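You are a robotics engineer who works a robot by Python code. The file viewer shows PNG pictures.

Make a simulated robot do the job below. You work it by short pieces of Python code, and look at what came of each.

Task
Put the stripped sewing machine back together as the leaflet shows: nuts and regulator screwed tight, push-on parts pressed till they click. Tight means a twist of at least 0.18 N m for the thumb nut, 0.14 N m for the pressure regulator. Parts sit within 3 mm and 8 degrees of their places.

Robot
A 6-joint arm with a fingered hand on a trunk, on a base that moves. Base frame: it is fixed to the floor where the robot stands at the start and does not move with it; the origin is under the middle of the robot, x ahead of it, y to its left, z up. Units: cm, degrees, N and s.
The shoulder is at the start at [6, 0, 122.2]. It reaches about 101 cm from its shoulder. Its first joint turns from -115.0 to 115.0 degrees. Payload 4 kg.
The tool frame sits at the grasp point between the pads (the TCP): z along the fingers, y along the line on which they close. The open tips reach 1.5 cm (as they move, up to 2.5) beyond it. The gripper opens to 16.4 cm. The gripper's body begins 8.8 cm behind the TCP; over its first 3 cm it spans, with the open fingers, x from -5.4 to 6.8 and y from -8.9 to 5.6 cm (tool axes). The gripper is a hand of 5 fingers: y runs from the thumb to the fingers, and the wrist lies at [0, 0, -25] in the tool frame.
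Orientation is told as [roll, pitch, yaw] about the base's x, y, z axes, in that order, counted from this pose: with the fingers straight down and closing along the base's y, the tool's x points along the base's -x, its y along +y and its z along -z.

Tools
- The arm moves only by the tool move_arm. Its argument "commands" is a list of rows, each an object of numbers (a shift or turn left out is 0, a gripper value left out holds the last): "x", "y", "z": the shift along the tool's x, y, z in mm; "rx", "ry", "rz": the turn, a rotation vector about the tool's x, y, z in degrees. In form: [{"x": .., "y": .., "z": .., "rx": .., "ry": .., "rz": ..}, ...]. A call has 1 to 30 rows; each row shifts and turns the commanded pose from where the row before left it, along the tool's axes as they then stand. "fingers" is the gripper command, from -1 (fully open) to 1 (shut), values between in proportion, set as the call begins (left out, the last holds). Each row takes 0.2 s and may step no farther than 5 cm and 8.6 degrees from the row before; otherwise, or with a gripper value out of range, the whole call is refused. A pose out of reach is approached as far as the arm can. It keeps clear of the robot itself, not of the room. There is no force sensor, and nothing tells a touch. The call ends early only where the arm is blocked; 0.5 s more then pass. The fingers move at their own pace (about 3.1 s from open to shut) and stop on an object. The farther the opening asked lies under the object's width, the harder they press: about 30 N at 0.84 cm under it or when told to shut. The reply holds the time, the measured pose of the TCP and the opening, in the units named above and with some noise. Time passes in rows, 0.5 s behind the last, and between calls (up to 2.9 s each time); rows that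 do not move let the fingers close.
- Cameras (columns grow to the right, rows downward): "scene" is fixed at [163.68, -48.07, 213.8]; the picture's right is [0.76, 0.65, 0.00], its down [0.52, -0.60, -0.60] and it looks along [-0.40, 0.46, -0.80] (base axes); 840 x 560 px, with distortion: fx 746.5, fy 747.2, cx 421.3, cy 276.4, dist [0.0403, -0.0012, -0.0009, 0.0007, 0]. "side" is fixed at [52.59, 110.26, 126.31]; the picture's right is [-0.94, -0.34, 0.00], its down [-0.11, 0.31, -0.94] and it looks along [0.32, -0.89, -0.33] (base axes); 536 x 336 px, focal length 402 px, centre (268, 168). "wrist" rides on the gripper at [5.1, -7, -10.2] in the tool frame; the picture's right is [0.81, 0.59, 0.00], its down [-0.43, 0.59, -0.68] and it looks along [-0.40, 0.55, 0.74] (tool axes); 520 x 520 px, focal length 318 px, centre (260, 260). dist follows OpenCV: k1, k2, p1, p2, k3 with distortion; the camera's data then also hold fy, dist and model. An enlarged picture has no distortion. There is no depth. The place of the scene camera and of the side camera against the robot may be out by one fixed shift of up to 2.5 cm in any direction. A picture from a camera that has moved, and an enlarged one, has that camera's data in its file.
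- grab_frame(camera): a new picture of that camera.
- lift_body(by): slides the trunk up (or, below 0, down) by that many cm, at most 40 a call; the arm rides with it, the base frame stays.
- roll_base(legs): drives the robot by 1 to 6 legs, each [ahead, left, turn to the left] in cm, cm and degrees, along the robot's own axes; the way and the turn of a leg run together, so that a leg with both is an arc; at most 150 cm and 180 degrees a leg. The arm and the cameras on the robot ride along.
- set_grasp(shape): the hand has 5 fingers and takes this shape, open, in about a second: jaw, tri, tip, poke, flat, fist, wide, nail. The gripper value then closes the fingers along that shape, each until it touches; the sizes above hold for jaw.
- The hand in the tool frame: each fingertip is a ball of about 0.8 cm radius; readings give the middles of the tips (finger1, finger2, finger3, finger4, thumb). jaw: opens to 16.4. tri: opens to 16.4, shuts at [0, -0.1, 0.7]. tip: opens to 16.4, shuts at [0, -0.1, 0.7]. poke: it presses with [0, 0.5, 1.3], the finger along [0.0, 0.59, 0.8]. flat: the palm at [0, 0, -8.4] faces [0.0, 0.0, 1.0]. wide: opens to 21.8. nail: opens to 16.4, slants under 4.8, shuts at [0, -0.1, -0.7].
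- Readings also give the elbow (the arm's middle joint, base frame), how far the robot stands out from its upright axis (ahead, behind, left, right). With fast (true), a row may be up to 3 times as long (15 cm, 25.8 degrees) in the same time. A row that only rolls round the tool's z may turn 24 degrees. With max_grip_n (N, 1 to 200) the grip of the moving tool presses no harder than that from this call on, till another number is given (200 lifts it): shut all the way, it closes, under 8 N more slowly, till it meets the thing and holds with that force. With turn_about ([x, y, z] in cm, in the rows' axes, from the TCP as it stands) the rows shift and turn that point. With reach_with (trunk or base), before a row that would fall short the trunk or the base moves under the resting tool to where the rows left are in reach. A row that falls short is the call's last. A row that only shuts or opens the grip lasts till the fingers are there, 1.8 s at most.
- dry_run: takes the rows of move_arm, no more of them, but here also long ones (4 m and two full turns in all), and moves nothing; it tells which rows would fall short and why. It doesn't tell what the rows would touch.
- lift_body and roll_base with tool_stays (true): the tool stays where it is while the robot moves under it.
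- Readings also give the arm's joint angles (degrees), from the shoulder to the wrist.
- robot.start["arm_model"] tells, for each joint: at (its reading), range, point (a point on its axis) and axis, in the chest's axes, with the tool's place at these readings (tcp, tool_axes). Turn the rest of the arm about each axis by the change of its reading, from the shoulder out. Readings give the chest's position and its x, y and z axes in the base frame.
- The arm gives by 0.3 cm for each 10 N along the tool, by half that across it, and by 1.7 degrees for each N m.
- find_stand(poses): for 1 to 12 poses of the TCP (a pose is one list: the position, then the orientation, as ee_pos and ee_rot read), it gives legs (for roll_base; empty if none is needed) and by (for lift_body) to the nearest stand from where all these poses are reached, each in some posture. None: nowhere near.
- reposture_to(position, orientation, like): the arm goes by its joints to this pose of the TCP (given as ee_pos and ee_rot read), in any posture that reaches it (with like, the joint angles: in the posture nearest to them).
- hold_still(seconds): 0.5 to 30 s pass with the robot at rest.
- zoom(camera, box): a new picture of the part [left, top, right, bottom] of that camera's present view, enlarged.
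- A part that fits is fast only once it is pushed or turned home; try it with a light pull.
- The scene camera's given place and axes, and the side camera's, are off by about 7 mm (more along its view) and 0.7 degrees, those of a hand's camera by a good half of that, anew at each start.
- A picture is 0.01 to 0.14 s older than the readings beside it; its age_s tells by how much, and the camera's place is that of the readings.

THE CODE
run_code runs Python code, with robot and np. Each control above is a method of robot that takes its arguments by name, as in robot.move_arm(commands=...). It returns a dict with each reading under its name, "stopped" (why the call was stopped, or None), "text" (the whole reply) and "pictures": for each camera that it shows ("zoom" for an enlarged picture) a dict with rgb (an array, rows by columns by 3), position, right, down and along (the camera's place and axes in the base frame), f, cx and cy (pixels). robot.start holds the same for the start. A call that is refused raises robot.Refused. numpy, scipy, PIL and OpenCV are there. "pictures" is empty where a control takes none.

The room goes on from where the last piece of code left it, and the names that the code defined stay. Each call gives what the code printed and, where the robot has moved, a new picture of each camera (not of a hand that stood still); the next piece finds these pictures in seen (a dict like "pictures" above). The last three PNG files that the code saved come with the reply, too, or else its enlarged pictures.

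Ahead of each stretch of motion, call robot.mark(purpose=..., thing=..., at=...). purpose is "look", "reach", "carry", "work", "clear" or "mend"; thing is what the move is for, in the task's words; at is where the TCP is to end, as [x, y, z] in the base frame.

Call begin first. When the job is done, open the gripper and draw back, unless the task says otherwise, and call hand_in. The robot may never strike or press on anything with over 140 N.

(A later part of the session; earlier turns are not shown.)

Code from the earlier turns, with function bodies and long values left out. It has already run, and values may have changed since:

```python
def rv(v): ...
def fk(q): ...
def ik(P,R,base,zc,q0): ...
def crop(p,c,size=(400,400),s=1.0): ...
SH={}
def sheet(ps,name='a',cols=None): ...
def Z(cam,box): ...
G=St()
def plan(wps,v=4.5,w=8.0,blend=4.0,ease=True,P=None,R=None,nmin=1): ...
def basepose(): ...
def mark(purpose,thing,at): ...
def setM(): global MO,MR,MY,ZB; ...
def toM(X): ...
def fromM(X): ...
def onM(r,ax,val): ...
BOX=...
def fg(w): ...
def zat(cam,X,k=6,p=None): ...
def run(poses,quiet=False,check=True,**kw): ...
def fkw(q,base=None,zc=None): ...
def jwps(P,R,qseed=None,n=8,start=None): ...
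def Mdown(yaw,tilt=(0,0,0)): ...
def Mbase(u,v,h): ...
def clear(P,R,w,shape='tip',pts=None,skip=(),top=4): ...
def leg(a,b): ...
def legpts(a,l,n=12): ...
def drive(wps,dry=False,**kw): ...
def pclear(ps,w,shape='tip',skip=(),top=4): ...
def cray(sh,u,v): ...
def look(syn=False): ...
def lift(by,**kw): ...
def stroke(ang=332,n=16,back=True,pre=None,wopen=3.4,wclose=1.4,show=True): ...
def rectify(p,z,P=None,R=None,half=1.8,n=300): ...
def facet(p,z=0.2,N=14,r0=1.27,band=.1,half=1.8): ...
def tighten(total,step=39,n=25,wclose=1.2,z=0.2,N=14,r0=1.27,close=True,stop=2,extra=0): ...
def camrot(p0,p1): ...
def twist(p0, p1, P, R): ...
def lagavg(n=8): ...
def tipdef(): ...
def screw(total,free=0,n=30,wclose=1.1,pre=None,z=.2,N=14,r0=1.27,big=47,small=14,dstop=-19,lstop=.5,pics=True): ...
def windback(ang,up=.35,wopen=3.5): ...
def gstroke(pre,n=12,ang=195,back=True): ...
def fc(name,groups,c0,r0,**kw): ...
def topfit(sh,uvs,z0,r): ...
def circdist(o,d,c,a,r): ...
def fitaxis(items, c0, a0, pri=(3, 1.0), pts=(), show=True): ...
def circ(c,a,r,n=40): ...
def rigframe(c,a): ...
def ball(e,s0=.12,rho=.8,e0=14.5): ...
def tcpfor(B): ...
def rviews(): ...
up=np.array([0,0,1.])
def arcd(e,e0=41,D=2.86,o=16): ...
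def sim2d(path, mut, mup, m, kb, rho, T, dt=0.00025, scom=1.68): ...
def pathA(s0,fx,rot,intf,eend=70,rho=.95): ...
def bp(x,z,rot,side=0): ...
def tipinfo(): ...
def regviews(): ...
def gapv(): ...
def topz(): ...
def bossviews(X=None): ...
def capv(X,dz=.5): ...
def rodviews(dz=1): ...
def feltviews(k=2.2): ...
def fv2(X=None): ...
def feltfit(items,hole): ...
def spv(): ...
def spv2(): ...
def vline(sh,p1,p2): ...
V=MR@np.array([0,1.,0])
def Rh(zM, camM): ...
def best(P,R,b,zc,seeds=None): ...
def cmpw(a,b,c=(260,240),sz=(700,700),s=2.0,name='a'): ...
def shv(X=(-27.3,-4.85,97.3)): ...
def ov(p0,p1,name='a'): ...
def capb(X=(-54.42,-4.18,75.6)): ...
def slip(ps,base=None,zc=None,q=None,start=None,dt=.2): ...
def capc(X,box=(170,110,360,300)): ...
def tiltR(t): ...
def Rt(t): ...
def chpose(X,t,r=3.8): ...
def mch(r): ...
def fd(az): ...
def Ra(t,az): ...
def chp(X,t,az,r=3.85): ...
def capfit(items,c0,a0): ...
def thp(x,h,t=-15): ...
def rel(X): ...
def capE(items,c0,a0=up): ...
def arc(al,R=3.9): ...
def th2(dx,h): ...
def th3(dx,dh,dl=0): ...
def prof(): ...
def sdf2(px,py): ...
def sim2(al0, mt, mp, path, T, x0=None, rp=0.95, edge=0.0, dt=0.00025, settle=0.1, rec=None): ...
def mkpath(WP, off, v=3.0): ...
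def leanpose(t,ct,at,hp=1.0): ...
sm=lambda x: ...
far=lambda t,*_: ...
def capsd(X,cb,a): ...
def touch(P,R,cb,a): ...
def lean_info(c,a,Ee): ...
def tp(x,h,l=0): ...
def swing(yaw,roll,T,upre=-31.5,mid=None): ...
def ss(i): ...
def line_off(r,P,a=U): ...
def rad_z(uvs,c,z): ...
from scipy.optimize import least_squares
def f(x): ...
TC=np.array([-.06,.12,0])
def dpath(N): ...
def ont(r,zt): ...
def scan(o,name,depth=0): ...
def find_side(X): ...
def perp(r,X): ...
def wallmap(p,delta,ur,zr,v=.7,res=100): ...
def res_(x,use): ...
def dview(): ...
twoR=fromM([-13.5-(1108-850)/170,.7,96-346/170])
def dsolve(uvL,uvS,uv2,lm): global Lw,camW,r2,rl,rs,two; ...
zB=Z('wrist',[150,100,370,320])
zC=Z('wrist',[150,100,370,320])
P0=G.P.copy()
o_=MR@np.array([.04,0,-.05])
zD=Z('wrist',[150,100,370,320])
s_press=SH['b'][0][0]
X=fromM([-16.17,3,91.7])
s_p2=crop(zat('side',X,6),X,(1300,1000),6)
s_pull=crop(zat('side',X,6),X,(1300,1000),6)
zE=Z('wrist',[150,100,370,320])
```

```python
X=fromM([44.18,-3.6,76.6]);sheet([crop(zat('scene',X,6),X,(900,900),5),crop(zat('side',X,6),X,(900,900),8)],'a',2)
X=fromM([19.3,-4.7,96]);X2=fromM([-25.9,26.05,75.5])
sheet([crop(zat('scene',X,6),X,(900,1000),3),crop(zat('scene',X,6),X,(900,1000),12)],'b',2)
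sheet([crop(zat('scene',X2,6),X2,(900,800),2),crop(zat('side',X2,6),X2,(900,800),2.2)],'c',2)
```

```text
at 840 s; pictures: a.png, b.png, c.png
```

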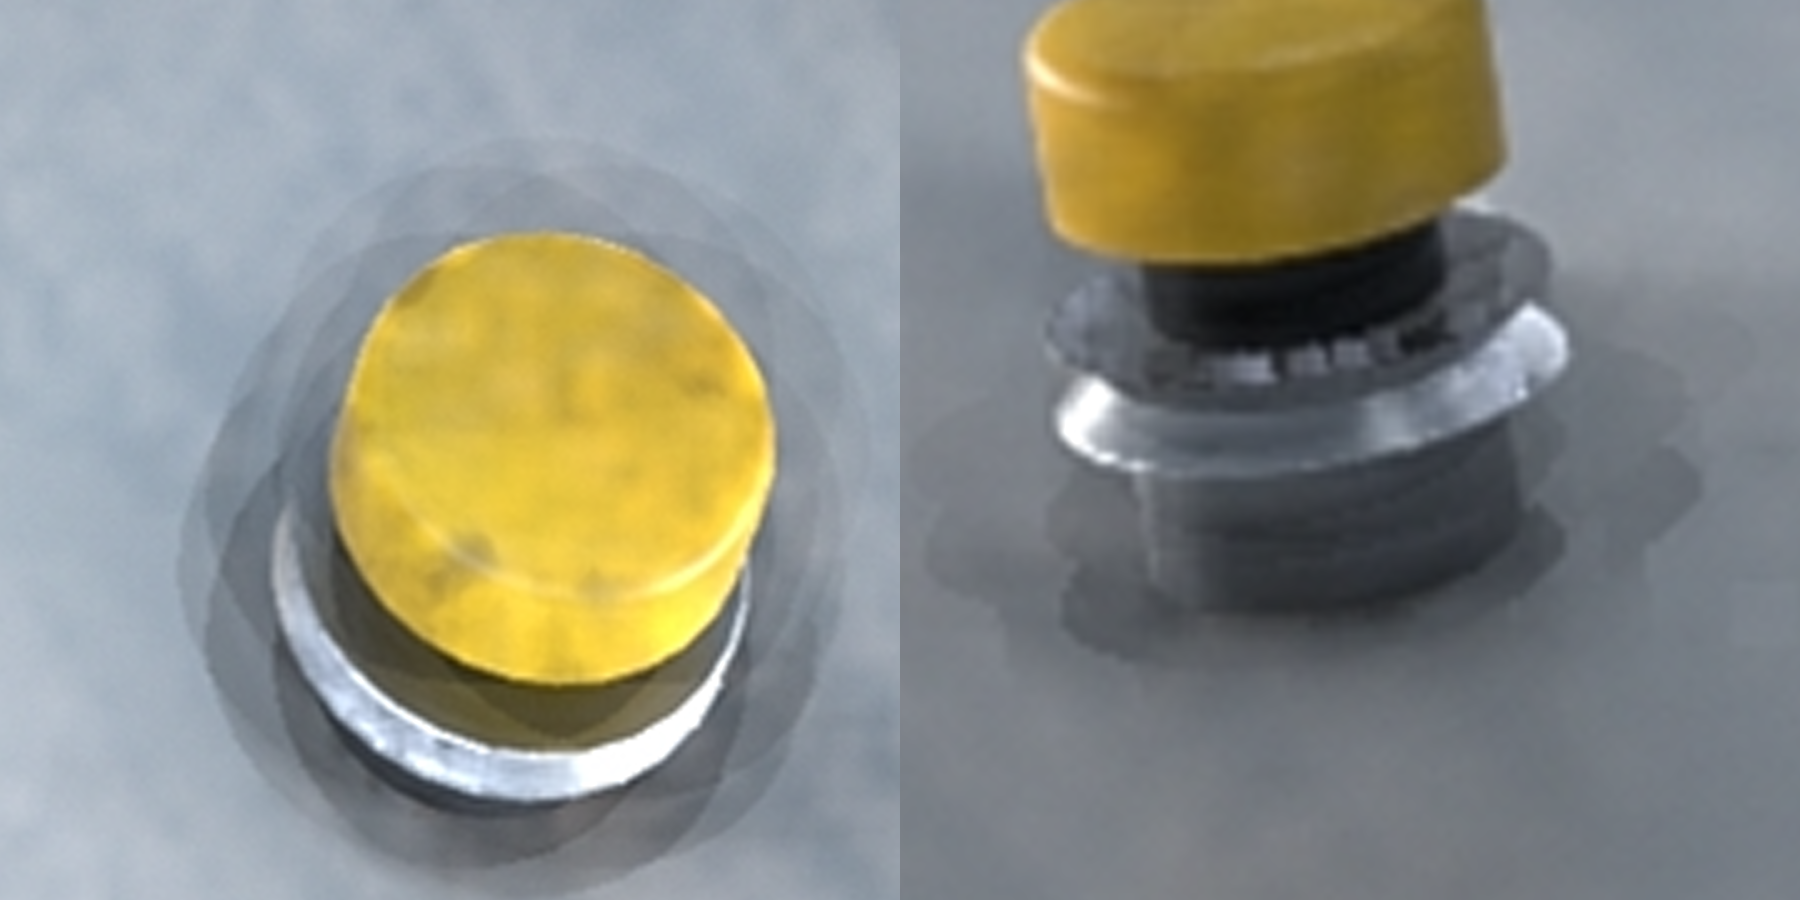

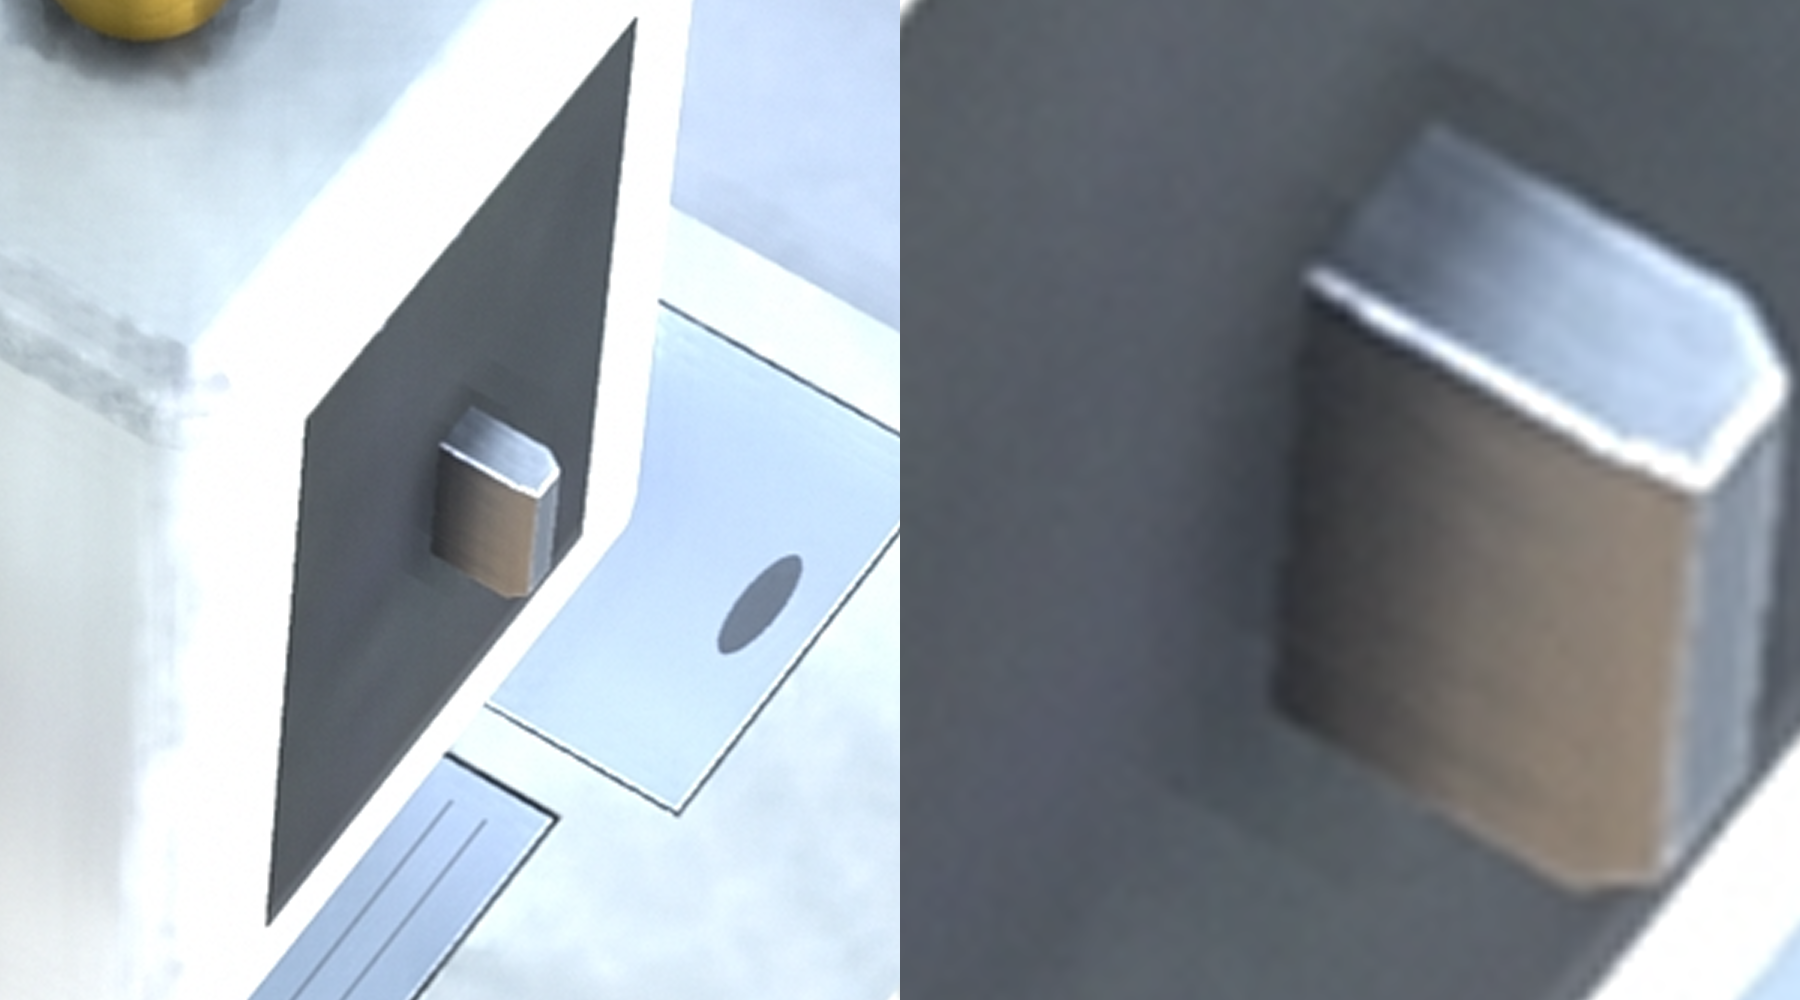

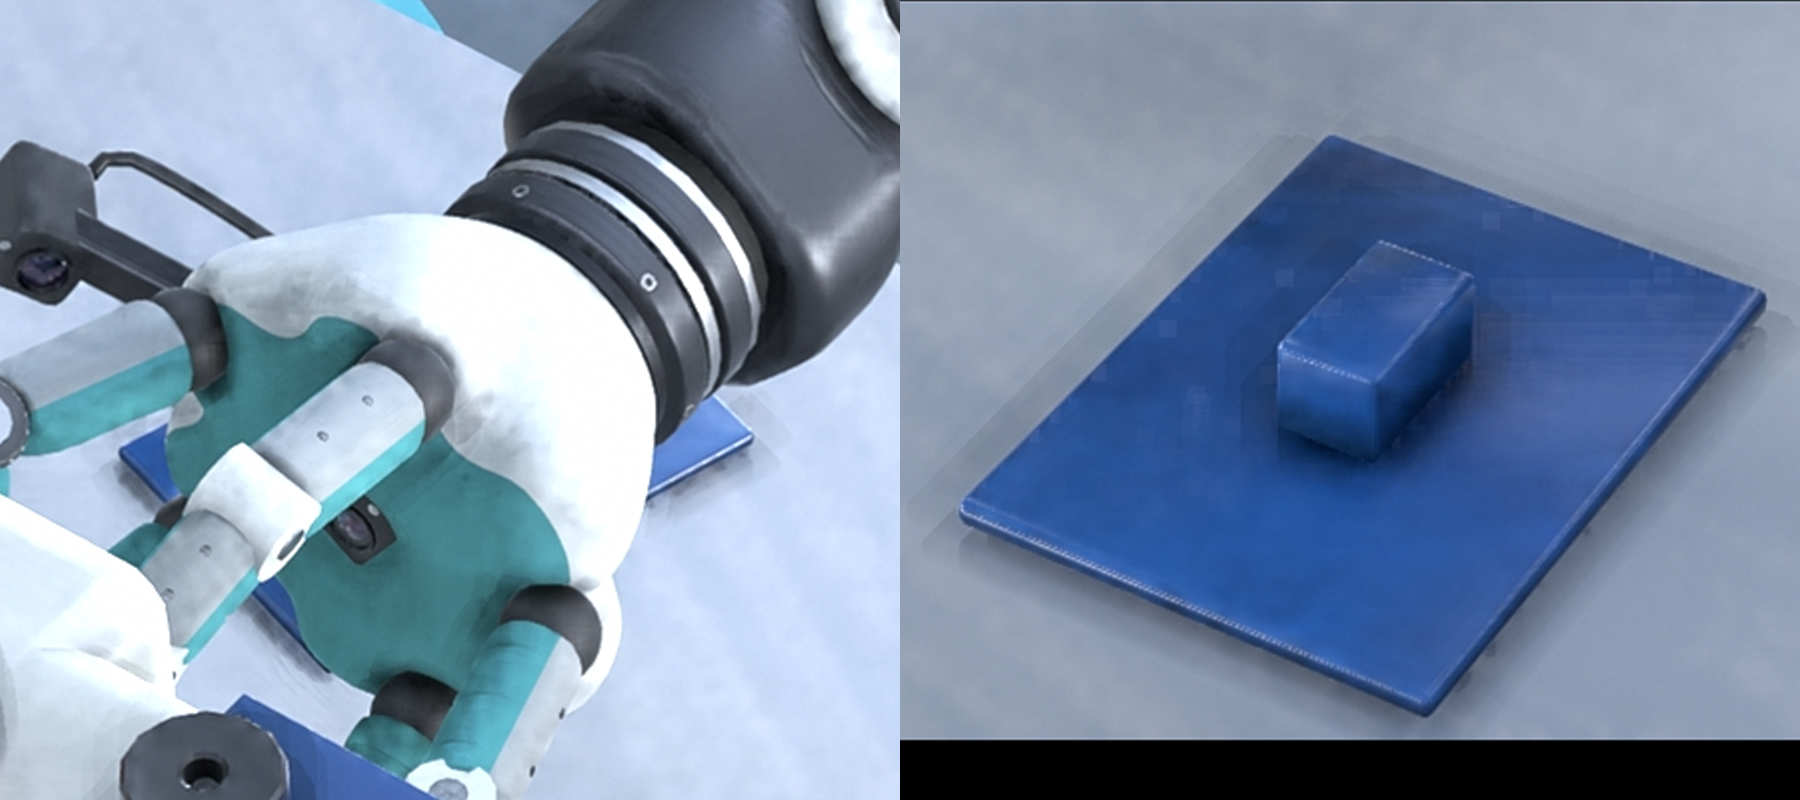

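```python
grp=[[(1052,228),(1130,257),(1230,265),(1350,245),(1450,207),(1503,165),(335,500),(380,600),(460,665),(560,686),(670,655),(740,570)],
     [(1047,335),(1130,390),(1270,405),(1400,375),(1520,315),(1550,255),(300,590),(370,700),(470,745),(560,752),(680,700)],
     [(1055,420),(1140,470),(1270,472),(1420,440),(1540,385),(1568,345),(272,590),(330,720),(430,785),(530,801),(650,765),(730,670)],
     [(1155,595),(1260,612),(1400,595),(1500,550),(1522,515)],
     [(1030,55),(1060,88),(1130,103),(1260,92),(1400,52),(380,300),(450,250),(550,232),(660,262),(740,335),(775,440),(480,572),(600,602),(720,560)],
     [(1155,325),(1280,345),(1400,318),(1445,275)]]
rays_=[[cray('a',*uv) for uv in g_] for g_ in grp]
def f(x):
    out=[]
    for k,g_ in enumerate(rays_):
        out+=[circdist(o,d,fromM([x[0],x[1],x[2+2*k]]),up,x[3+2*k]) for o,d in g_]
    return np.array(out)
s=least_squares(f,[44.18,-3.6,77.3,1.35,76.4,1.45,76,1.45,74.75,1.1,78.4,1.35,76.6,.85]);print(s.x[:2].round(2),s.x[2:].reshape(-1,2).round(2),np.abs(s.fun).max())
for nm,uv in [('patch top +v',(637,17)),('patch top -v',(307,420)),('patch bot -v',(267,927)),('patch bot +v',(582,533)),('peg base top +v',(1432,120)),('peg base top -v',(1305,272)),('peg base bot -v',(1270,708))]:
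    print(nm,onM(cray('b',*uv),0,19.0).round(2))
zt=onM(cray('b',1305,272),0,19.0)[2];vv=onM(cray('b',1305,272),0,19.0)[1]
for nm,uv in [('shoulder top -v',(1618,442)),('shoulder top +v',(1745,290)),('shoulder bot -v',(1578,892))]: print(nm,onM(cray('b',*uv),2,zt).round(2),onM(cray('b',*uv),1,vv).round(2))
for uv in [(1697,482),(1785,385),(1658,880)]: print('tip',onM(cray('b',*uv),0,20.5).round(2),onM(cray('b',*uv),0,20.4).round(2))
pl=np.array([onM(cray('c',*uv),2,75.08) for uv in [(1332,135),(1765,292),(1432,705),(960,508)]]);print(pl.round(2),pl.mean(0),np.linalg.norm(pl-np.roll(pl,1,0),axis=1),np.degrees(np.arctan2(*(pl[2]+pl[3]-pl[0]-pl[1])[1::-1])))
hl=np.array([onM(cray('c',*uv),2,76.68) for uv in [(1382,239),(1476,273),(1378,387),(1278,348)]]);print(hl.round(2),hl.mean(0),np.linalg.norm(hl-np.roll(hl,1,0),axis=1))
```

```text
[44.25 -3.57] [[77.4   1.36]
 [76.52  1.46]
 [76.04  1.53]
 [74.89  1.1 ]
 [78.5   1.33]
 [76.61  0.86]] 0.058967914491718246
patch top +v [ 19.    -1.28 101.06]
patch top -v [ 19.    -7.44 100.99]
patch bot -v [19.   -7.45 91.66]
patch bot +v [19.   -1.27 91.72]
peg base top +v [19.   -4.05 97.34]
peg base top -v [19.   -4.66 97.36]
peg base bot -v [19.   -4.63 95.33]
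shoulder top -v [19.95 -4.64 97.36] [19.96 -4.66 97.39]
shoulder top +v [19.96 -4.04 97.36] [20.29 -4.66 98.34]
shoulder bot -v [20.64 -5.88 97.36] [19.98 -4.66 95.34]
tip [20.5  -5.21 98.3 ] [20.4  -5.02 98.  ]
tip [20.5  -4.79 98.24] [20.4  -4.6  97.94]
tip [20.5  -5.2  96.48] [20.4  -5.01 96.18]
[[-23.95  19.7   75.08]
 [-31.23  22.    75.08]
 [-28.03  32.46  75.08]
 [-20.64  30.15  75.08]] [-25.96  26.08  75.08] [10.96  7.64 10.94  7.74] 72.69563970904176
[[-25.67  24.43  76.68]
 [-27.2   24.89  76.68]
 [-26.32  27.94  76.68]
 [-24.72  27.43  76.68]] [-25.98  26.17  76.68] [3.15 1.59 3.17 1.67]
at 840 s; pictures: none, as the robot has not moved
```

```python
CK=fromM([44.23,-3.58,74.75]);ST=fromM([6.96,-1.0,98.33]);CP=fromM([-25.96,26.1,74.75])
RK=Rh([0,-1,0],[0,0,1])
BOX.pop('dial');BOX['dial2']=([-18.6,.7,88.3],[-13.7,2.85,93.1]);BOX['fplate']=([-31.3,19.7,74.7],[-20.6,32.5,75.15]);BOX['plate_h']=([-27.2,24.4,74.7],[-24.7,27.95,76.7])
print(BOX['leaflet'])
def tryp(P,R,base,zc,seeds,w=3,skip=()):
    sol=[ik(P,R,base,zc,s) for s in seeds];sol=[s for s in sol if s[1]<.05]
    if not sol: return None
    q,e,pts=min(sol,key=lambda s:abs(s[0][4]));c=clear(P,R,w,'jaw',pts,skip,1)[0]
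    return q.round(0).astype(int).tolist(),c
for u,v in [(10,63),(18,63),(26,63),(18,68)]:
    for zc in (114,124,134):
        base=Mbase(u,v,-80)
        a=tryp(CK+[0,0,3.1],Mdown(0),base,zc,[[0,50,0,70,0,60,20]],skip=('tens','table'))
        b_=tryp(ST+V*3.1,RK,base,zc,[[20,30,0,120,30,-60,0],[20,30,0,120,150,60,0],[20,30,0,120,-150,60,0]],skip=('tstud','arm','head'))
        c=tryp(CP+[0,0,2.2],Mdown(0),base,zc,[[60,40,0,90,0,50,0]],skip=('fplate','plate_h','table'))
        print(u,v,zc,'| pick',a,'| fit',b_,'| plate',c)
```

```text
([28, 13.3, 74.6], [73, 29, 102])
10 63 114 | pick ([-19, 68, 0, 57, 0, 54, 29], (6.23, 'leaflet', 'forearm')) | fit None | plate ([60, 44, 0, 110, 0, 26, -50], (10.03, 'plinth', 'f2'))
10 63 124 | pick ([-19, 82, 0, 48, 0, 51, 29], (6.58, 'leaflet', 'cam')) | fit None | plate ([60, 58, 0, 104, 0, 18, -50], (10.03, 'plinth', 'f2'))
10 63 134 | pick ([-19, 104, 0, 19, 0, 57, 29], (5.51, 'leaflet', 'forearm')) | fit None | plate ([60, 74, 0, 93, 0, 14, -50], (10.03, 'plinth', 'f2'))
18 63 114 | pick ([-13, 63, 0, 69, 0, 48, 23], (6.58, 'leaflet', 'cam')) | fit None | plate ([65, 50, 0, 97, 0, 33, -55], (10.03, 'plinth', 'f2'))
18 63 124 | pick ([-13, 75, 0, 61, 0, 44, 23], (6.58, 'leaflet', 'cam')) | fit None | plate ([65, 63, 0, 91, 0, 26, -55], (10.03, 'plinth', 'f2'))
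18 63 134 | pick ([-13, 91, 0, 46, 0, 43, 23], (6.58, 'leaflet', 'cam')) | fit None | plate ([65, 78, 0, 79, 0, 23, -55], (10.03, 'plinth', 'f2'))
26 63 114 | pick ([-6, 59, 0, 77, 0, 44, 16], (6.58, 'leaflet', 'cam')) | fit None | plate ([70, 57, 0, 81, 0, 41, -60], (10.03, 'plinth', 'f2'))
26 63 124 | pick ([-6, 71, 0, 70, 0, 39, 16], (6.58, 'leaflet', 'cam')) | fit None | plate ([70, 70, 0, 74, 0, 36, -60], (10.03, 'plinth', 'f2'))
26 63 134 | pick ([-6, 86, 0, 56, 0, 38, 16], (6.58, 'leaflet', 'cam')) | fit None | plate ([70, 85, 0, 61, 0, 34, -60], (10.03, 'plinth', 'f2'))
18 68 114 | pick ([-11, 71, 0, 53, 0, 56, 21], (5.29, 'leaflet', 'forearm')) | fit ([29, 42, 0, 128, -19, -81, 147], (3.34, 'tray', 'f1')) | plate ([61, 53, 0, 91, 0, 36, -51], (10.03, 'plinth', 'f2'))
18 68 124 | pick ([-11, 85, 0, 42, 0, 54, 21], (5.89, 'leaflet', 'forearm')) | fit None | plate ([61, 66, 0, 84, 0, 30, -51], (10.03, 'plinth', 'f2'))
18 68 134 | pick None | fit None | plate ([61, 81, 0, 72, 0, 28, -51], (10.03, 'plinth', 'f2'))
at 840 s; pictures: none, as the robot has not moved
```

```python
for u,v in [(20,68),(30,65),(30,69),(38,65),(38,70)]:
    for zc in (96,104,110,116):
        base=Mbase(u,v,-90)
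        a=tryp(CK+[0,0,3.1],Mdown(0),base,zc,[[0,50,0,70,0,60,20]],skip=('tens','table'))
        b_=tryp(ST+V*7,RK,base,zc,[[20,30,0,120,-30,-60,150],[20,30,0,120,150,60,0],[20,30,0,120,30,-60,-150]],skip=('tstud','arm','head','tray','nut2','reg'))
        c=tryp(CP+[0,0,2.2],Mdown(0),base,zc,[[60,40,0,90,0,50,0]],skip=('fplate','plate_h','table'))
        print(u,v,zc,'| pick',a,'| fit',b_,'| plate',c and c[0])
```

```text
20 68 96 | pick ([-20, 54, 0, 57, 0, 69, 20], (1.95, 'leaflet', 'forearm')) | fit ([23, 8, 0, 140, -26, -60, 158], (8.98, 'nut3', 'f3')) | plate [52, 35, 0, 91, 0, 54, -52]
20 68 104 | pick ([-20, 60, 0, 58, 0, 62, 20], (3.85, 'leaflet', 'forearm')) | fit ([23, 22, 0, 139, -24, -72, 151], (8.98, 'nut3', 'f3')) | plate [52, 42, 0, 92, 0, 46, -52]
20 68 110 | pick ([-20, 66, 0, 57, 0, 58, 20], (4.92, 'leaflet', 'forearm')) | fit ([23, 33, 0, 136, -23, -80, 148], (8.98, 'nut3', 'f3')) | plate [52, 49, 0, 91, 0, 40, -52]
20 68 116 | pick ([-20, 72, 0, 53, 0, 55, 20], (5.69, 'leaflet', 'forearm')) | fit None | plate [52, 56, 0, 88, 0, 36, -52]
30 65 96 | pick ([-13, 43, 0, 76, 0, 61, 13], (3.88, 'leaflet', 'forearm')) | fit ([39, 11, 0, 135, -44, -65, 167], (8.98, 'nut3', 'f3')) | plate [59, 45, 0, 74, 0, 61, -59]
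30 65 104 | pick ([-13, 50, 0, 77, 0, 53, 13], (5.7, 'leaflet', 'forearm')) | fit ([39, 24, 0, 135, -41, -74, 158], (8.98, 'nut3', 'f3')) | plate [59, 52, 0, 75, 0, 54, -59]
30 65 110 | pick ([-13, 56, 0, 76, 0, 49, 13], (6.58, 'leaflet', 'cam')) | fit ([39, 35, 0, 132, -40, -80, 152], (8.98, 'nut3', 'f3')) | plate [59, 58, 0, 73, 0, 49, -59]
30 65 116 | pick ([-13, 63, 0, 73, 0, 45, 13], (6.58, 'leaflet', 'cam')) | fit None | plate [59, 64, 0, 70, 0, 45, -59]
30 69 96 | pick ([-12, 50, 0, 63, 0, 66, 12], (2.53, 'leaflet', 'forearm')) | fit ([36, 15, 0, 130, -41, -62, 166], (8.98, 'nut3', 'f3')) | plate [56, 49, 0, 68, 0, 64, -56]
30 69 104 | pick ([-12, 56, 0, 65, 0, 59, 12], (4.37, 'leaflet', 'forearm')) | fit ([36, 27, 0, 129, -38, -71, 158], (8.98, 'nut3', 'f3')) | plate [57, 55, 0, 68, 0, 56, -56]
30 69 110 | pick ([-12, 62, 0, 63, 0, 55, 12], (5.44, 'leaflet', 'forearm')) | fit ([36, 37, 0, 127, -37, -77, 154], (8.98, 'nut3', 'f3')) | plate [57, 61, 0, 67, 0, 52, -56]
30 69 116 | pick ([-12, 69, 0, 60, 0, 51, 12], (6.2, 'leaflet', 'forearm')) | fit None | plate [57, 68, 0, 64, 0, 49, -56]
38 65 96 | pick ([-6, 41, 0, 79, 0, 60, 6], (4.14, 'leaflet', 'forearm')) | fit ([48, 18, 0, 125, -54, -66, 173], (8.98, 'nut3', 'f3')) | plate [63, 59, 0, 49, 0, 72, -63]
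38 65 104 | pick ([-6, 48, 0, 80, 0, 52, 6], (5.93, 'leaflet', 'forearm')) | fit ([48, 29, 0, 125, -51, -73, 164], (8.98, 'nut3', 'f3')) | plate [63, 65, 0, 50, 0, 65, -63]
38 65 110 | pick ([-6, 54, 0, 79, 0, 47, 6], (6.58, 'leaflet', 'cam')) | fit ([48, 38, 0, 123, -49, -77, 158], (8.98, 'nut3', 'f3')) | plate [63, 71, 0, 48, 0, 61, -63]
38 65 116 | pick ([-6, 61, 0, 76, 0, 43, 6], (6.58, 'leaflet', 'cam')) | fit ([48, 48, 0, 119, -49, -81, 154], (8.98, 'nut3', 'f3')) | plate [63, 78, 0, 43, 0, 59, -63]
38 70 96 | pick ([-5, 50, 0, 64, 0, 66, 5], (2.5, 'leaflet', 'forearm')) | fit ([43, 22, 0, 119, -50, -63, 173], (8.98, 'nut3', 'f3')) | plate [59, 67, 0, 35, 0, 78, -59]
38 70 104 | pick ([-5, 56, 0, 65, 0, 59, 5], (4.35, 'leaflet', 'forearm')) | fit ([43, 32, 0, 118, -47, -69, 165], (8.98, 'nut3', 'f3')) | plate [59, 72, 0, 36, 0, 71, -59]
38 70 110 | pick ([-5, 62, 0, 64, 0, 54, 5], (5.41, 'leaflet', 'forearm')) | fit ([43, 41, 0, 116, -45, -74, 160], (8.98, 'nut3', 'f3')) | plate [59, 78, 0, 33, 0, 68, -59]
38 70 116 | pick ([-5, 68, 0, 61, 0, 51, 5], (6.18, 'leaflet', 'forearm')) | fit ([43, 50, 0, 113, -44, -77, 156], (8.98, 'nut3', 'f3')) | plate [59, 88, 0, 24, 0, 68, -59]
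at 840 s; pictures: none, as the robot has not moved
```

```python
b,z=basepose();S1=Mbase(30,66,-90)
RKp=Mdown(-132);qp=ik(CK+[0,0,3.1],RKp,S1,105,[-13,50,0,77,0,53,145])[0];print('pick',qp.round(0))
# travel pose = pose over the leaflet at the new stand, carried back to this stand
Pt1=fromM([42.5,5.0,107]);qt=ik(Pt1,RKp,S1,z,[-13,20,0,90,0,60,145]);print(qt[0].round(0),qt[1]);qt=qt[0]
Pt,Rt=fkw(qt)[:2];print(toM(Pt))
Pb=G.P+V*3.5
ps=[(G.P-V*.3,G.R),(G.P-V*.1,G.R)]+plan([(Pb,G.R)]+jwps(Pt,Rt,qt,8,start=(Pb,G.R)),v=3.5,w=8.3,blend=2)
pclear(ps[3:],5.8,'jaw',top=4);print(np.array([toM(p) for p,r in ps]).round(1)[::2])
ps2=[(G.P-V*.3,G.R),(G.P-V*.1,G.R)]+plan([(Pb,G.R),(Pt,Rt)],v=3.5,w=8.3,blend=2);pclear(ps2[3:],5.8,'jaw',top=4)
wp=[Mbase(-54,70.3,-90),S1];drive(wp,dry=True)
a=b
for w_ in wp:
    for p in legpts(a,leg(a,w_))[::4]:
        q,e,pts=qt,0,None;Rb=rv([0,0,p[2]]);pl_,r_,pp=fk(qt);Pw=Rb@pl_+[p[0],p[1],z]
        print(toM(Pw).round(0),clear(Pw,Rb@r_,4,'jaw',pp@Rb.T+[p[0],p[1],z],(),1))
    a=w_
```

```text
pick [-13.  52.   0.  74.  -0.  54. 145.]
[-13.  24.   0.  90.  -0.  66. 145.] 8.937263693121152e-11
[-30.71  24.91 107.  ]
27 rows, ikerr 0.00 q end [-13.  24.   0.  90.  -0.  66. 145.] min [-24.  24.   0.  54. -98.  66.  14.] max [-13.  79.   0.  90.  -0.  78. 145.] [(0.76, 'dial2', 'f3', 2), (1.3, 'dial2', 'f2', 3), (2.16, 'pillar', 'f3', 5), (2.4, 'dial2', 'f4', 1)]
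[[-16.3   3.   91. ]
 [-16.3   5.4  91. ]
 [-18.5   6.2  92. ]
 [-20.7   5.8  92.9]
 [-22.8   5.9  93.8]
 [-24.7   6.6  94.6]
 [-26.4   7.6  95.4]
 [-27.8   9.1  96.2]
 [-29.   10.9  97.2]
 [-29.9  12.9  98.3]
 [-30.5  15.1  99.6]
 [-30.8  17.4 101. ]
 [-31.   19.9 102.8]
 [-30.9  22.4 104.8]
 [-30.7  24.5 106.7]]
21 rows, ikerr 14.00 q end [ -25.   18.    0.  104.  -23.   52. -174.] min [ -25.   18.    0.   65. -138.    7. -174.] max [-11.  74.   0. 115.  -8.  75.  10.] [(3.07, 'dial2', 'thumb', 0), (3.09, 'dial2', 'f1', 0), (3.22, 'dial2', 'f2', 0), (3.43, 'dial2', 'f3', 0)]
[-0.78, 35.71, -49.36] clear 6.4
[4.3, 84.0, 0.0] clear 5.7
[-31.  25. 107.] [(20.38, 'pillar', 'f1')]
[-33.  18. 107.] [(14.57, 'spstud', 'cam')]
[-37.  13. 107.] [(13.85, 'spstud', 'cam')]
[-42.   9. 107.] [(15.94, 'hwheel', 'thumb')]
[-11.   8. 107.] [(4.66, 'pillar', 'f1')]
[ 20.   6. 107.] [(3.56, 'head', 'f1')]
at 840 s; pictures: none, as the robot has not moved
```

```python
Pt1=fromM([42.5,7.0,107.5]);qt=ik(Pt1,RKp,S1,z,qt)[0];Pt,Rt=fkw(qt)[:2]
Pb=G.P+V*3.0;wj=jwps(Pt,Rt,qt,10,start=(Pb,G.R))
wj=[(p+V*5.5*np.sin(np.pi*((i+1)/10)**.6),r) for i,(p,r) in enumerate(wj)]
ps=[(G.P-V*.3,G.R),(G.P-V*.1,G.R)]+plan([(Pb,G.R)]+wj,v=3.5,w=8.3,blend=2)
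m=pclear(ps[3:],5.8,'jaw',top=4)
if m>1.5:
    mark('clear','black dial',Pb);run(ps[:3],fingers=fg(5.8),max_grip_n=12,quiet=True)
    mark('reach','tension knob',CK+[0,0,3.1]);run(ps[3:])
    X=fromM([-16.17,2,90.7]);sheet([crop(zat('side',X,6),X,(1200,1000),4)],'a')
    X2=fromM([-25.96,26.1,75.5]);G.platePics=[zat('scene',X2,6),zat('side',X2,6)]
    sheet([crop(G.platePics[0],X2,(1200,900),2)],'b')
```

```text
27 rows, ikerr 0.00 q end [-13.  21.   0.  94.  -0.  66. 145.] min [-26.  21.   0.  56. -98.  66.  15.] max [-13.  78.   0.  94.  -0.  79. 145.] [(2.76, 'dial2', 'f3', 0), (3.02, 'dial2', 'f2', 0), (3.31, 'dial2', 'f4', 0), (3.45, 'dial2', 'f1', 0)]
t 847.4 pos [ 64.96  44.89 107.66] rot [0.4, -0.3, 102.8] w 5.75 err [ 0.18 -0.11  0.16] [0.2  0.46 0.24] q [-13.0, 21.2, 0.0, 92.7, 0.1, 66.4, 144.8] stop None
at 847 s; pictures: scene, wrist, side, a.png, b.png
```

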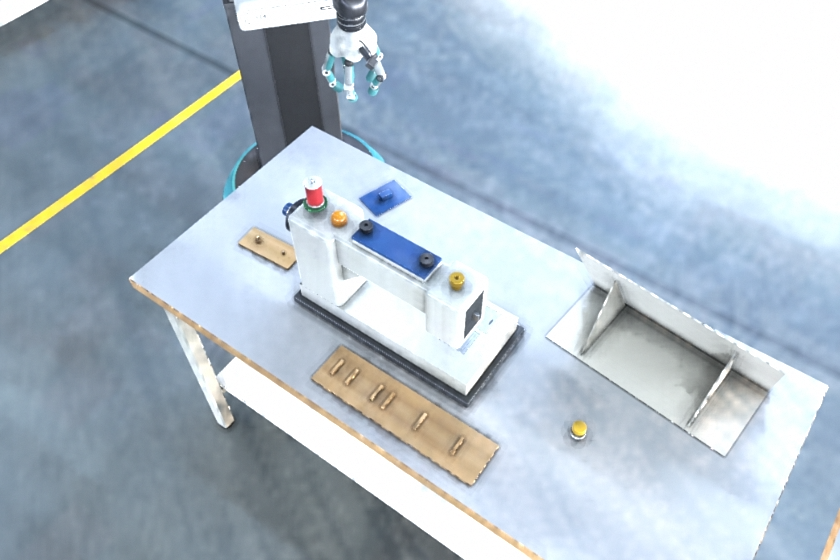

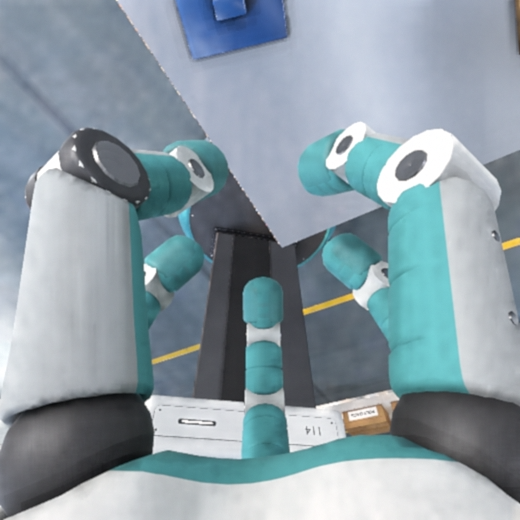

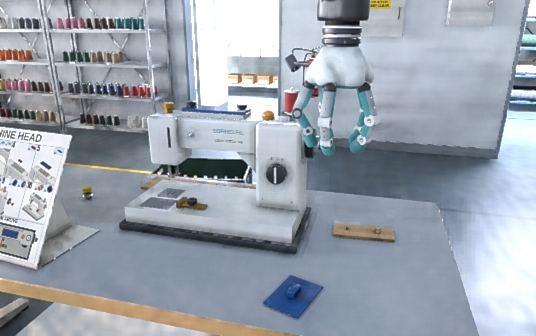

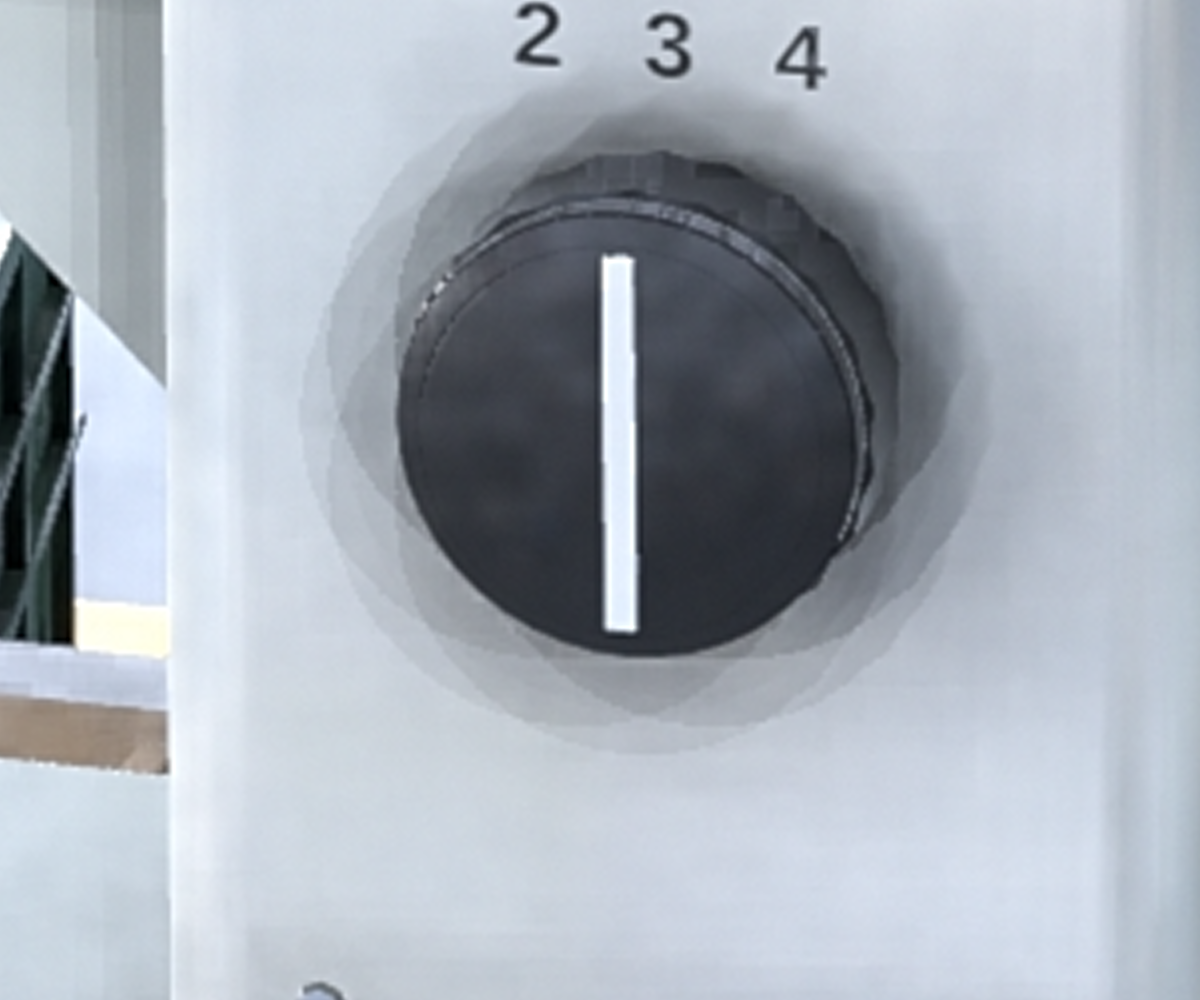

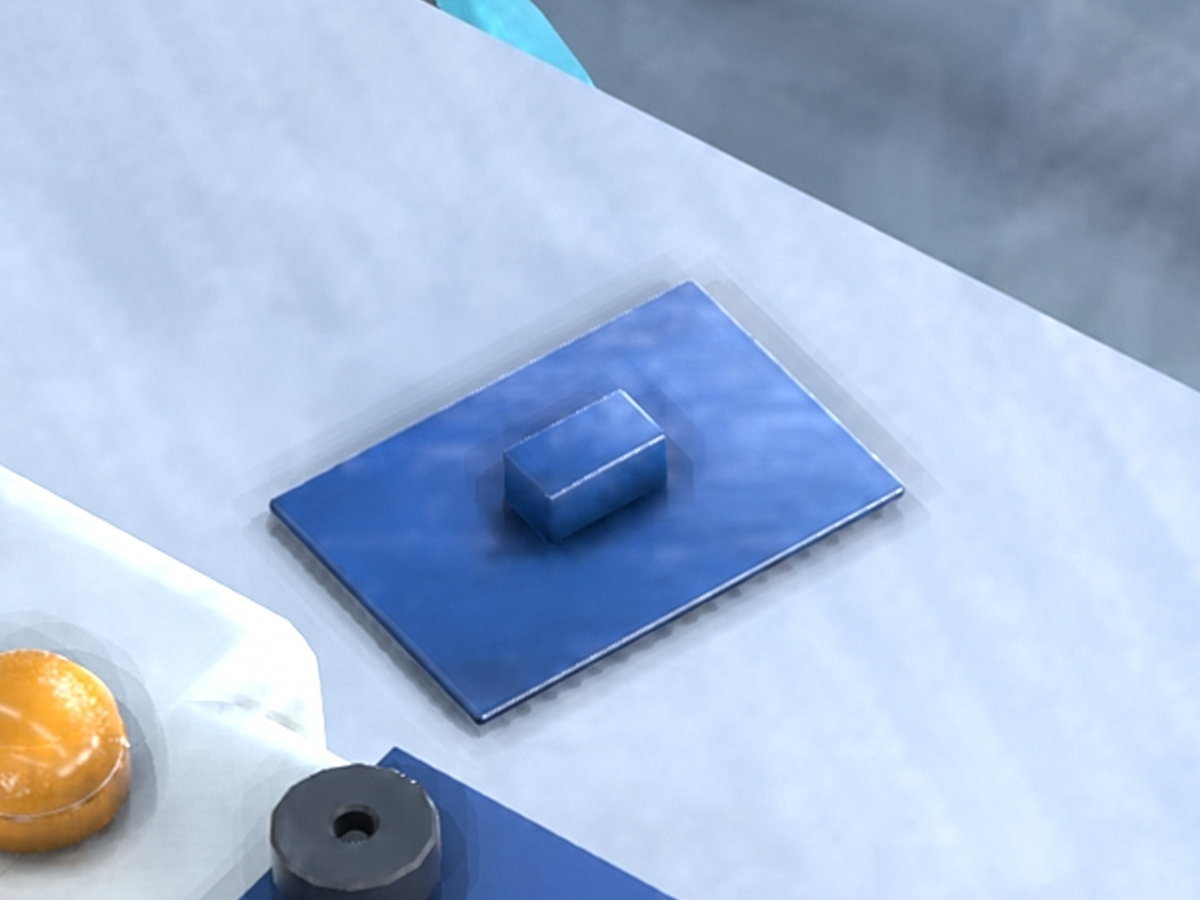

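```python
pl=np.array([onM(cray('b',*uv),2,75.08) for uv in [(270,503),(692,280),(905,488),(483,717)]]);print(pl.round(2),pl.mean(0),np.linalg.norm(pl-np.roll(pl,1,0),axis=1),np.degrees(np.arctan2(*(pl[1]+pl[2]-pl[0]-pl[3])[1::-1])))
hl=np.array([onM(cray('b',*uv),2,76.68) for uv in [(503,453),(621,389),(666,434),(549,498)]]);print(hl.round(2),hl.mean(0),np.linalg.norm(hl-np.roll(hl,1,0),axis=1))
print('line',onM(cray('a',618,256),1,2.8),onM(cray('a',621,632),1,2.8))
G.sideFree2=[zat('side',fromM([6.96,0,98.33]),6),zat('side',fromM([19,-4,96.3]),6)]
mark('reach','tension knob',CK+[0,0,3.1])
drive([Mbase(-54,70.3,-90),S1])
```

```text
[[-31.35  22.12  75.08]
 [-28.06  32.56  75.08]
 [-20.71  30.21  75.08]
 [-23.98  19.89  75.08]] [-26.03  26.19  75.08] [ 7.7  10.94  7.72 10.83] 72.45720413287283
[[-27.23  24.93  76.68]
 [-26.35  27.84  76.68]
 [-24.79  27.34  76.68]
 [-25.66  24.45  76.68]] [-26.01  26.14  76.68] [1.64 3.05 1.64 3.02]
line [-16.15   2.8   92.74] [-16.22   2.8   88.69]
[-0.54, 35.87, -49.39] clear 6.5
[4.3, 84.0, 0.0] clear 5.7
base M [27.45 64.59] -90.6 tcp M [ 39.13   5.01 107.67] None 854.2
at 854 s; pictures: scene, wrist, side, 2035_zoom.png, 2036_zoom.png
```

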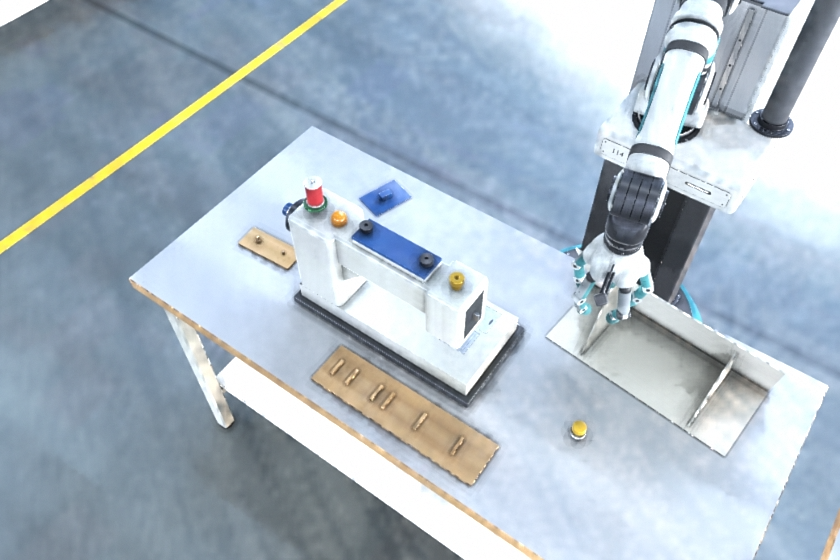

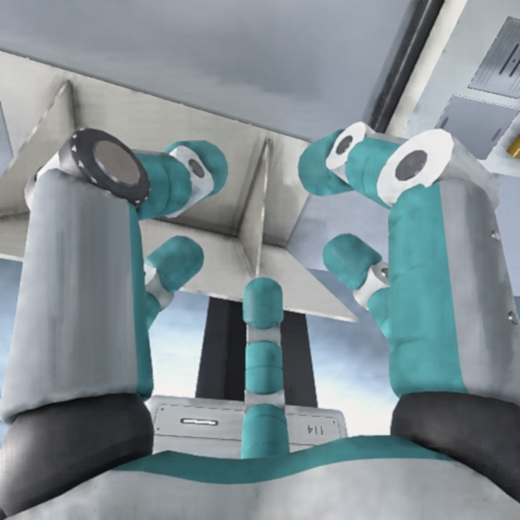

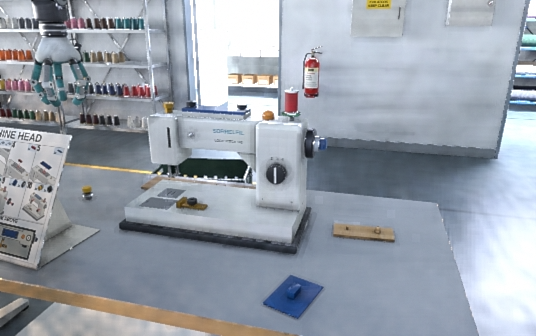

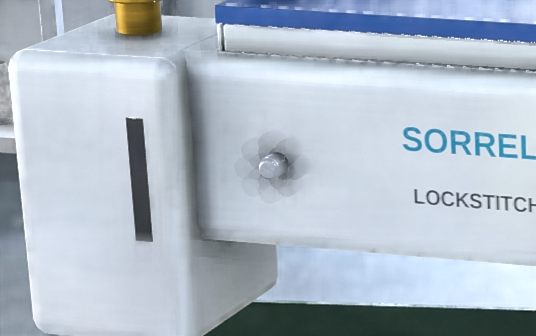

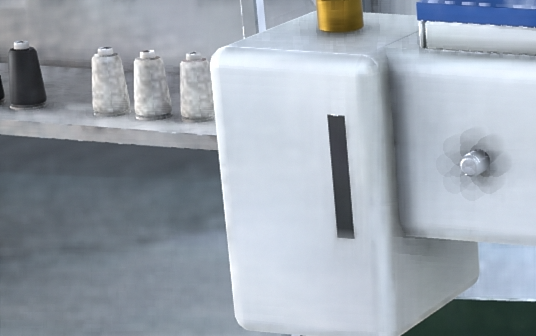

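```python
b,z=basepose();RK=Rh([0,-1,0],[np.sin(np.radians(13)),0,np.cos(np.radians(13))])
for zc in (100,103,106):
    print(zc,tryp(CK+[0,0,3.1],RKp,b,zc,[[-13,50,0,77,0,53,145]],skip=('tens','table')),[tryp(ST+V*d,RK,b,zc,[[39,24,0,135,-41,-74,145]],skip=('tstud','arm','head','tray','nut2','reg')) for d in (3,9)])
Pk=CK+[0,0,2.25+.86]-RKp@TC
ps=plan([(fromM([43,-1.5,104]),RKp),(Pk+[0,0,11+2.2],RKp)],v=3.5,w=8,blend=5)
m=pclear(ps,4,'jaw',top=3)
run(ps,fingers=fg(3.7))
lift(-11)
look();zw=Z('wrist',[170,70,360,260]);sheet([crop(zw,(260,260),(1000,1000),1000/520)],'a');print((Pk-G.aP)@MR)
X=fromM([44.2,-3.6,78]);sheet([crop(zat('scene',X,6),X,(900,900),3),crop(zat('side',X,6),X,(900,900),4)],'b',2)
```

```text
100 ([-16, 47, 0, 76, 0, 57, 147], (4.86, 'leaflet', 'forearm')) [([32, 19, 0, 133, -36, -67, 147], (6.98, 'foot', 'f4')), ([38, 14, 0, 141, -41, -71, 147], (9.83, 'nut3', 'f3'))]
103 ([-16, 49, 0, 76, 0, 55, 147], (5.51, 'leaflet', 'forearm')) [([32, 24, 0, 132, -35, -70, 144], (6.98, 'foot', 'f4')), ([38, 19, 0, 141, -40, -75, 144], (9.83, 'nut3', 'f3'))]
106 ([-16, 52, 0, 76, 0, 52, 147], (6.07, 'leaflet', 'forearm')) [([32, 29, 0, 132, -34, -74, 142], (6.98, 'foot', 'f4')), ([38, 25, 0, 140, -39, -78, 140], (9.83, 'nut3', 'f3'))]
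8 rows, ikerr 0.00 q end [-16.  48.   0.  76.  -0.  57. 147.] min [-16.  25.   0.  76.  -0.  57. 146.] max [-14.  48.   0.  89.   0.  67. 147.] [(6.97, 'leaflet', 'f3', 0), (8.37, 'leaflet', 'f4', 0), (9.31, 'leaflet', 'f2', 0)]
t 856.2 pos [143.61  22.44  91.07] rot [0.1, 0.1, 53.2] w 3.72 err [-0.07  0.3   0.01] [-0.02  0.14 -0.  ] q [-15.8, 46.9, 0.0, 76.5, -0.1, 56.5, 147.2] stop None
  chest 113.98 102.88 None meas-track [0.07 0.14 0.11]
  true M [44.25 -3.63 80.14] z-axis [-0.003, -0.001, -1.0] yaw -131.9 dev [-0.03  0.08  0.08] [-0.04  0.19  0.11] w 3.72
[ 0.03 -0.08 -2.28]
at 858 s; pictures: scene, wrist, side, a.png, b.png
```

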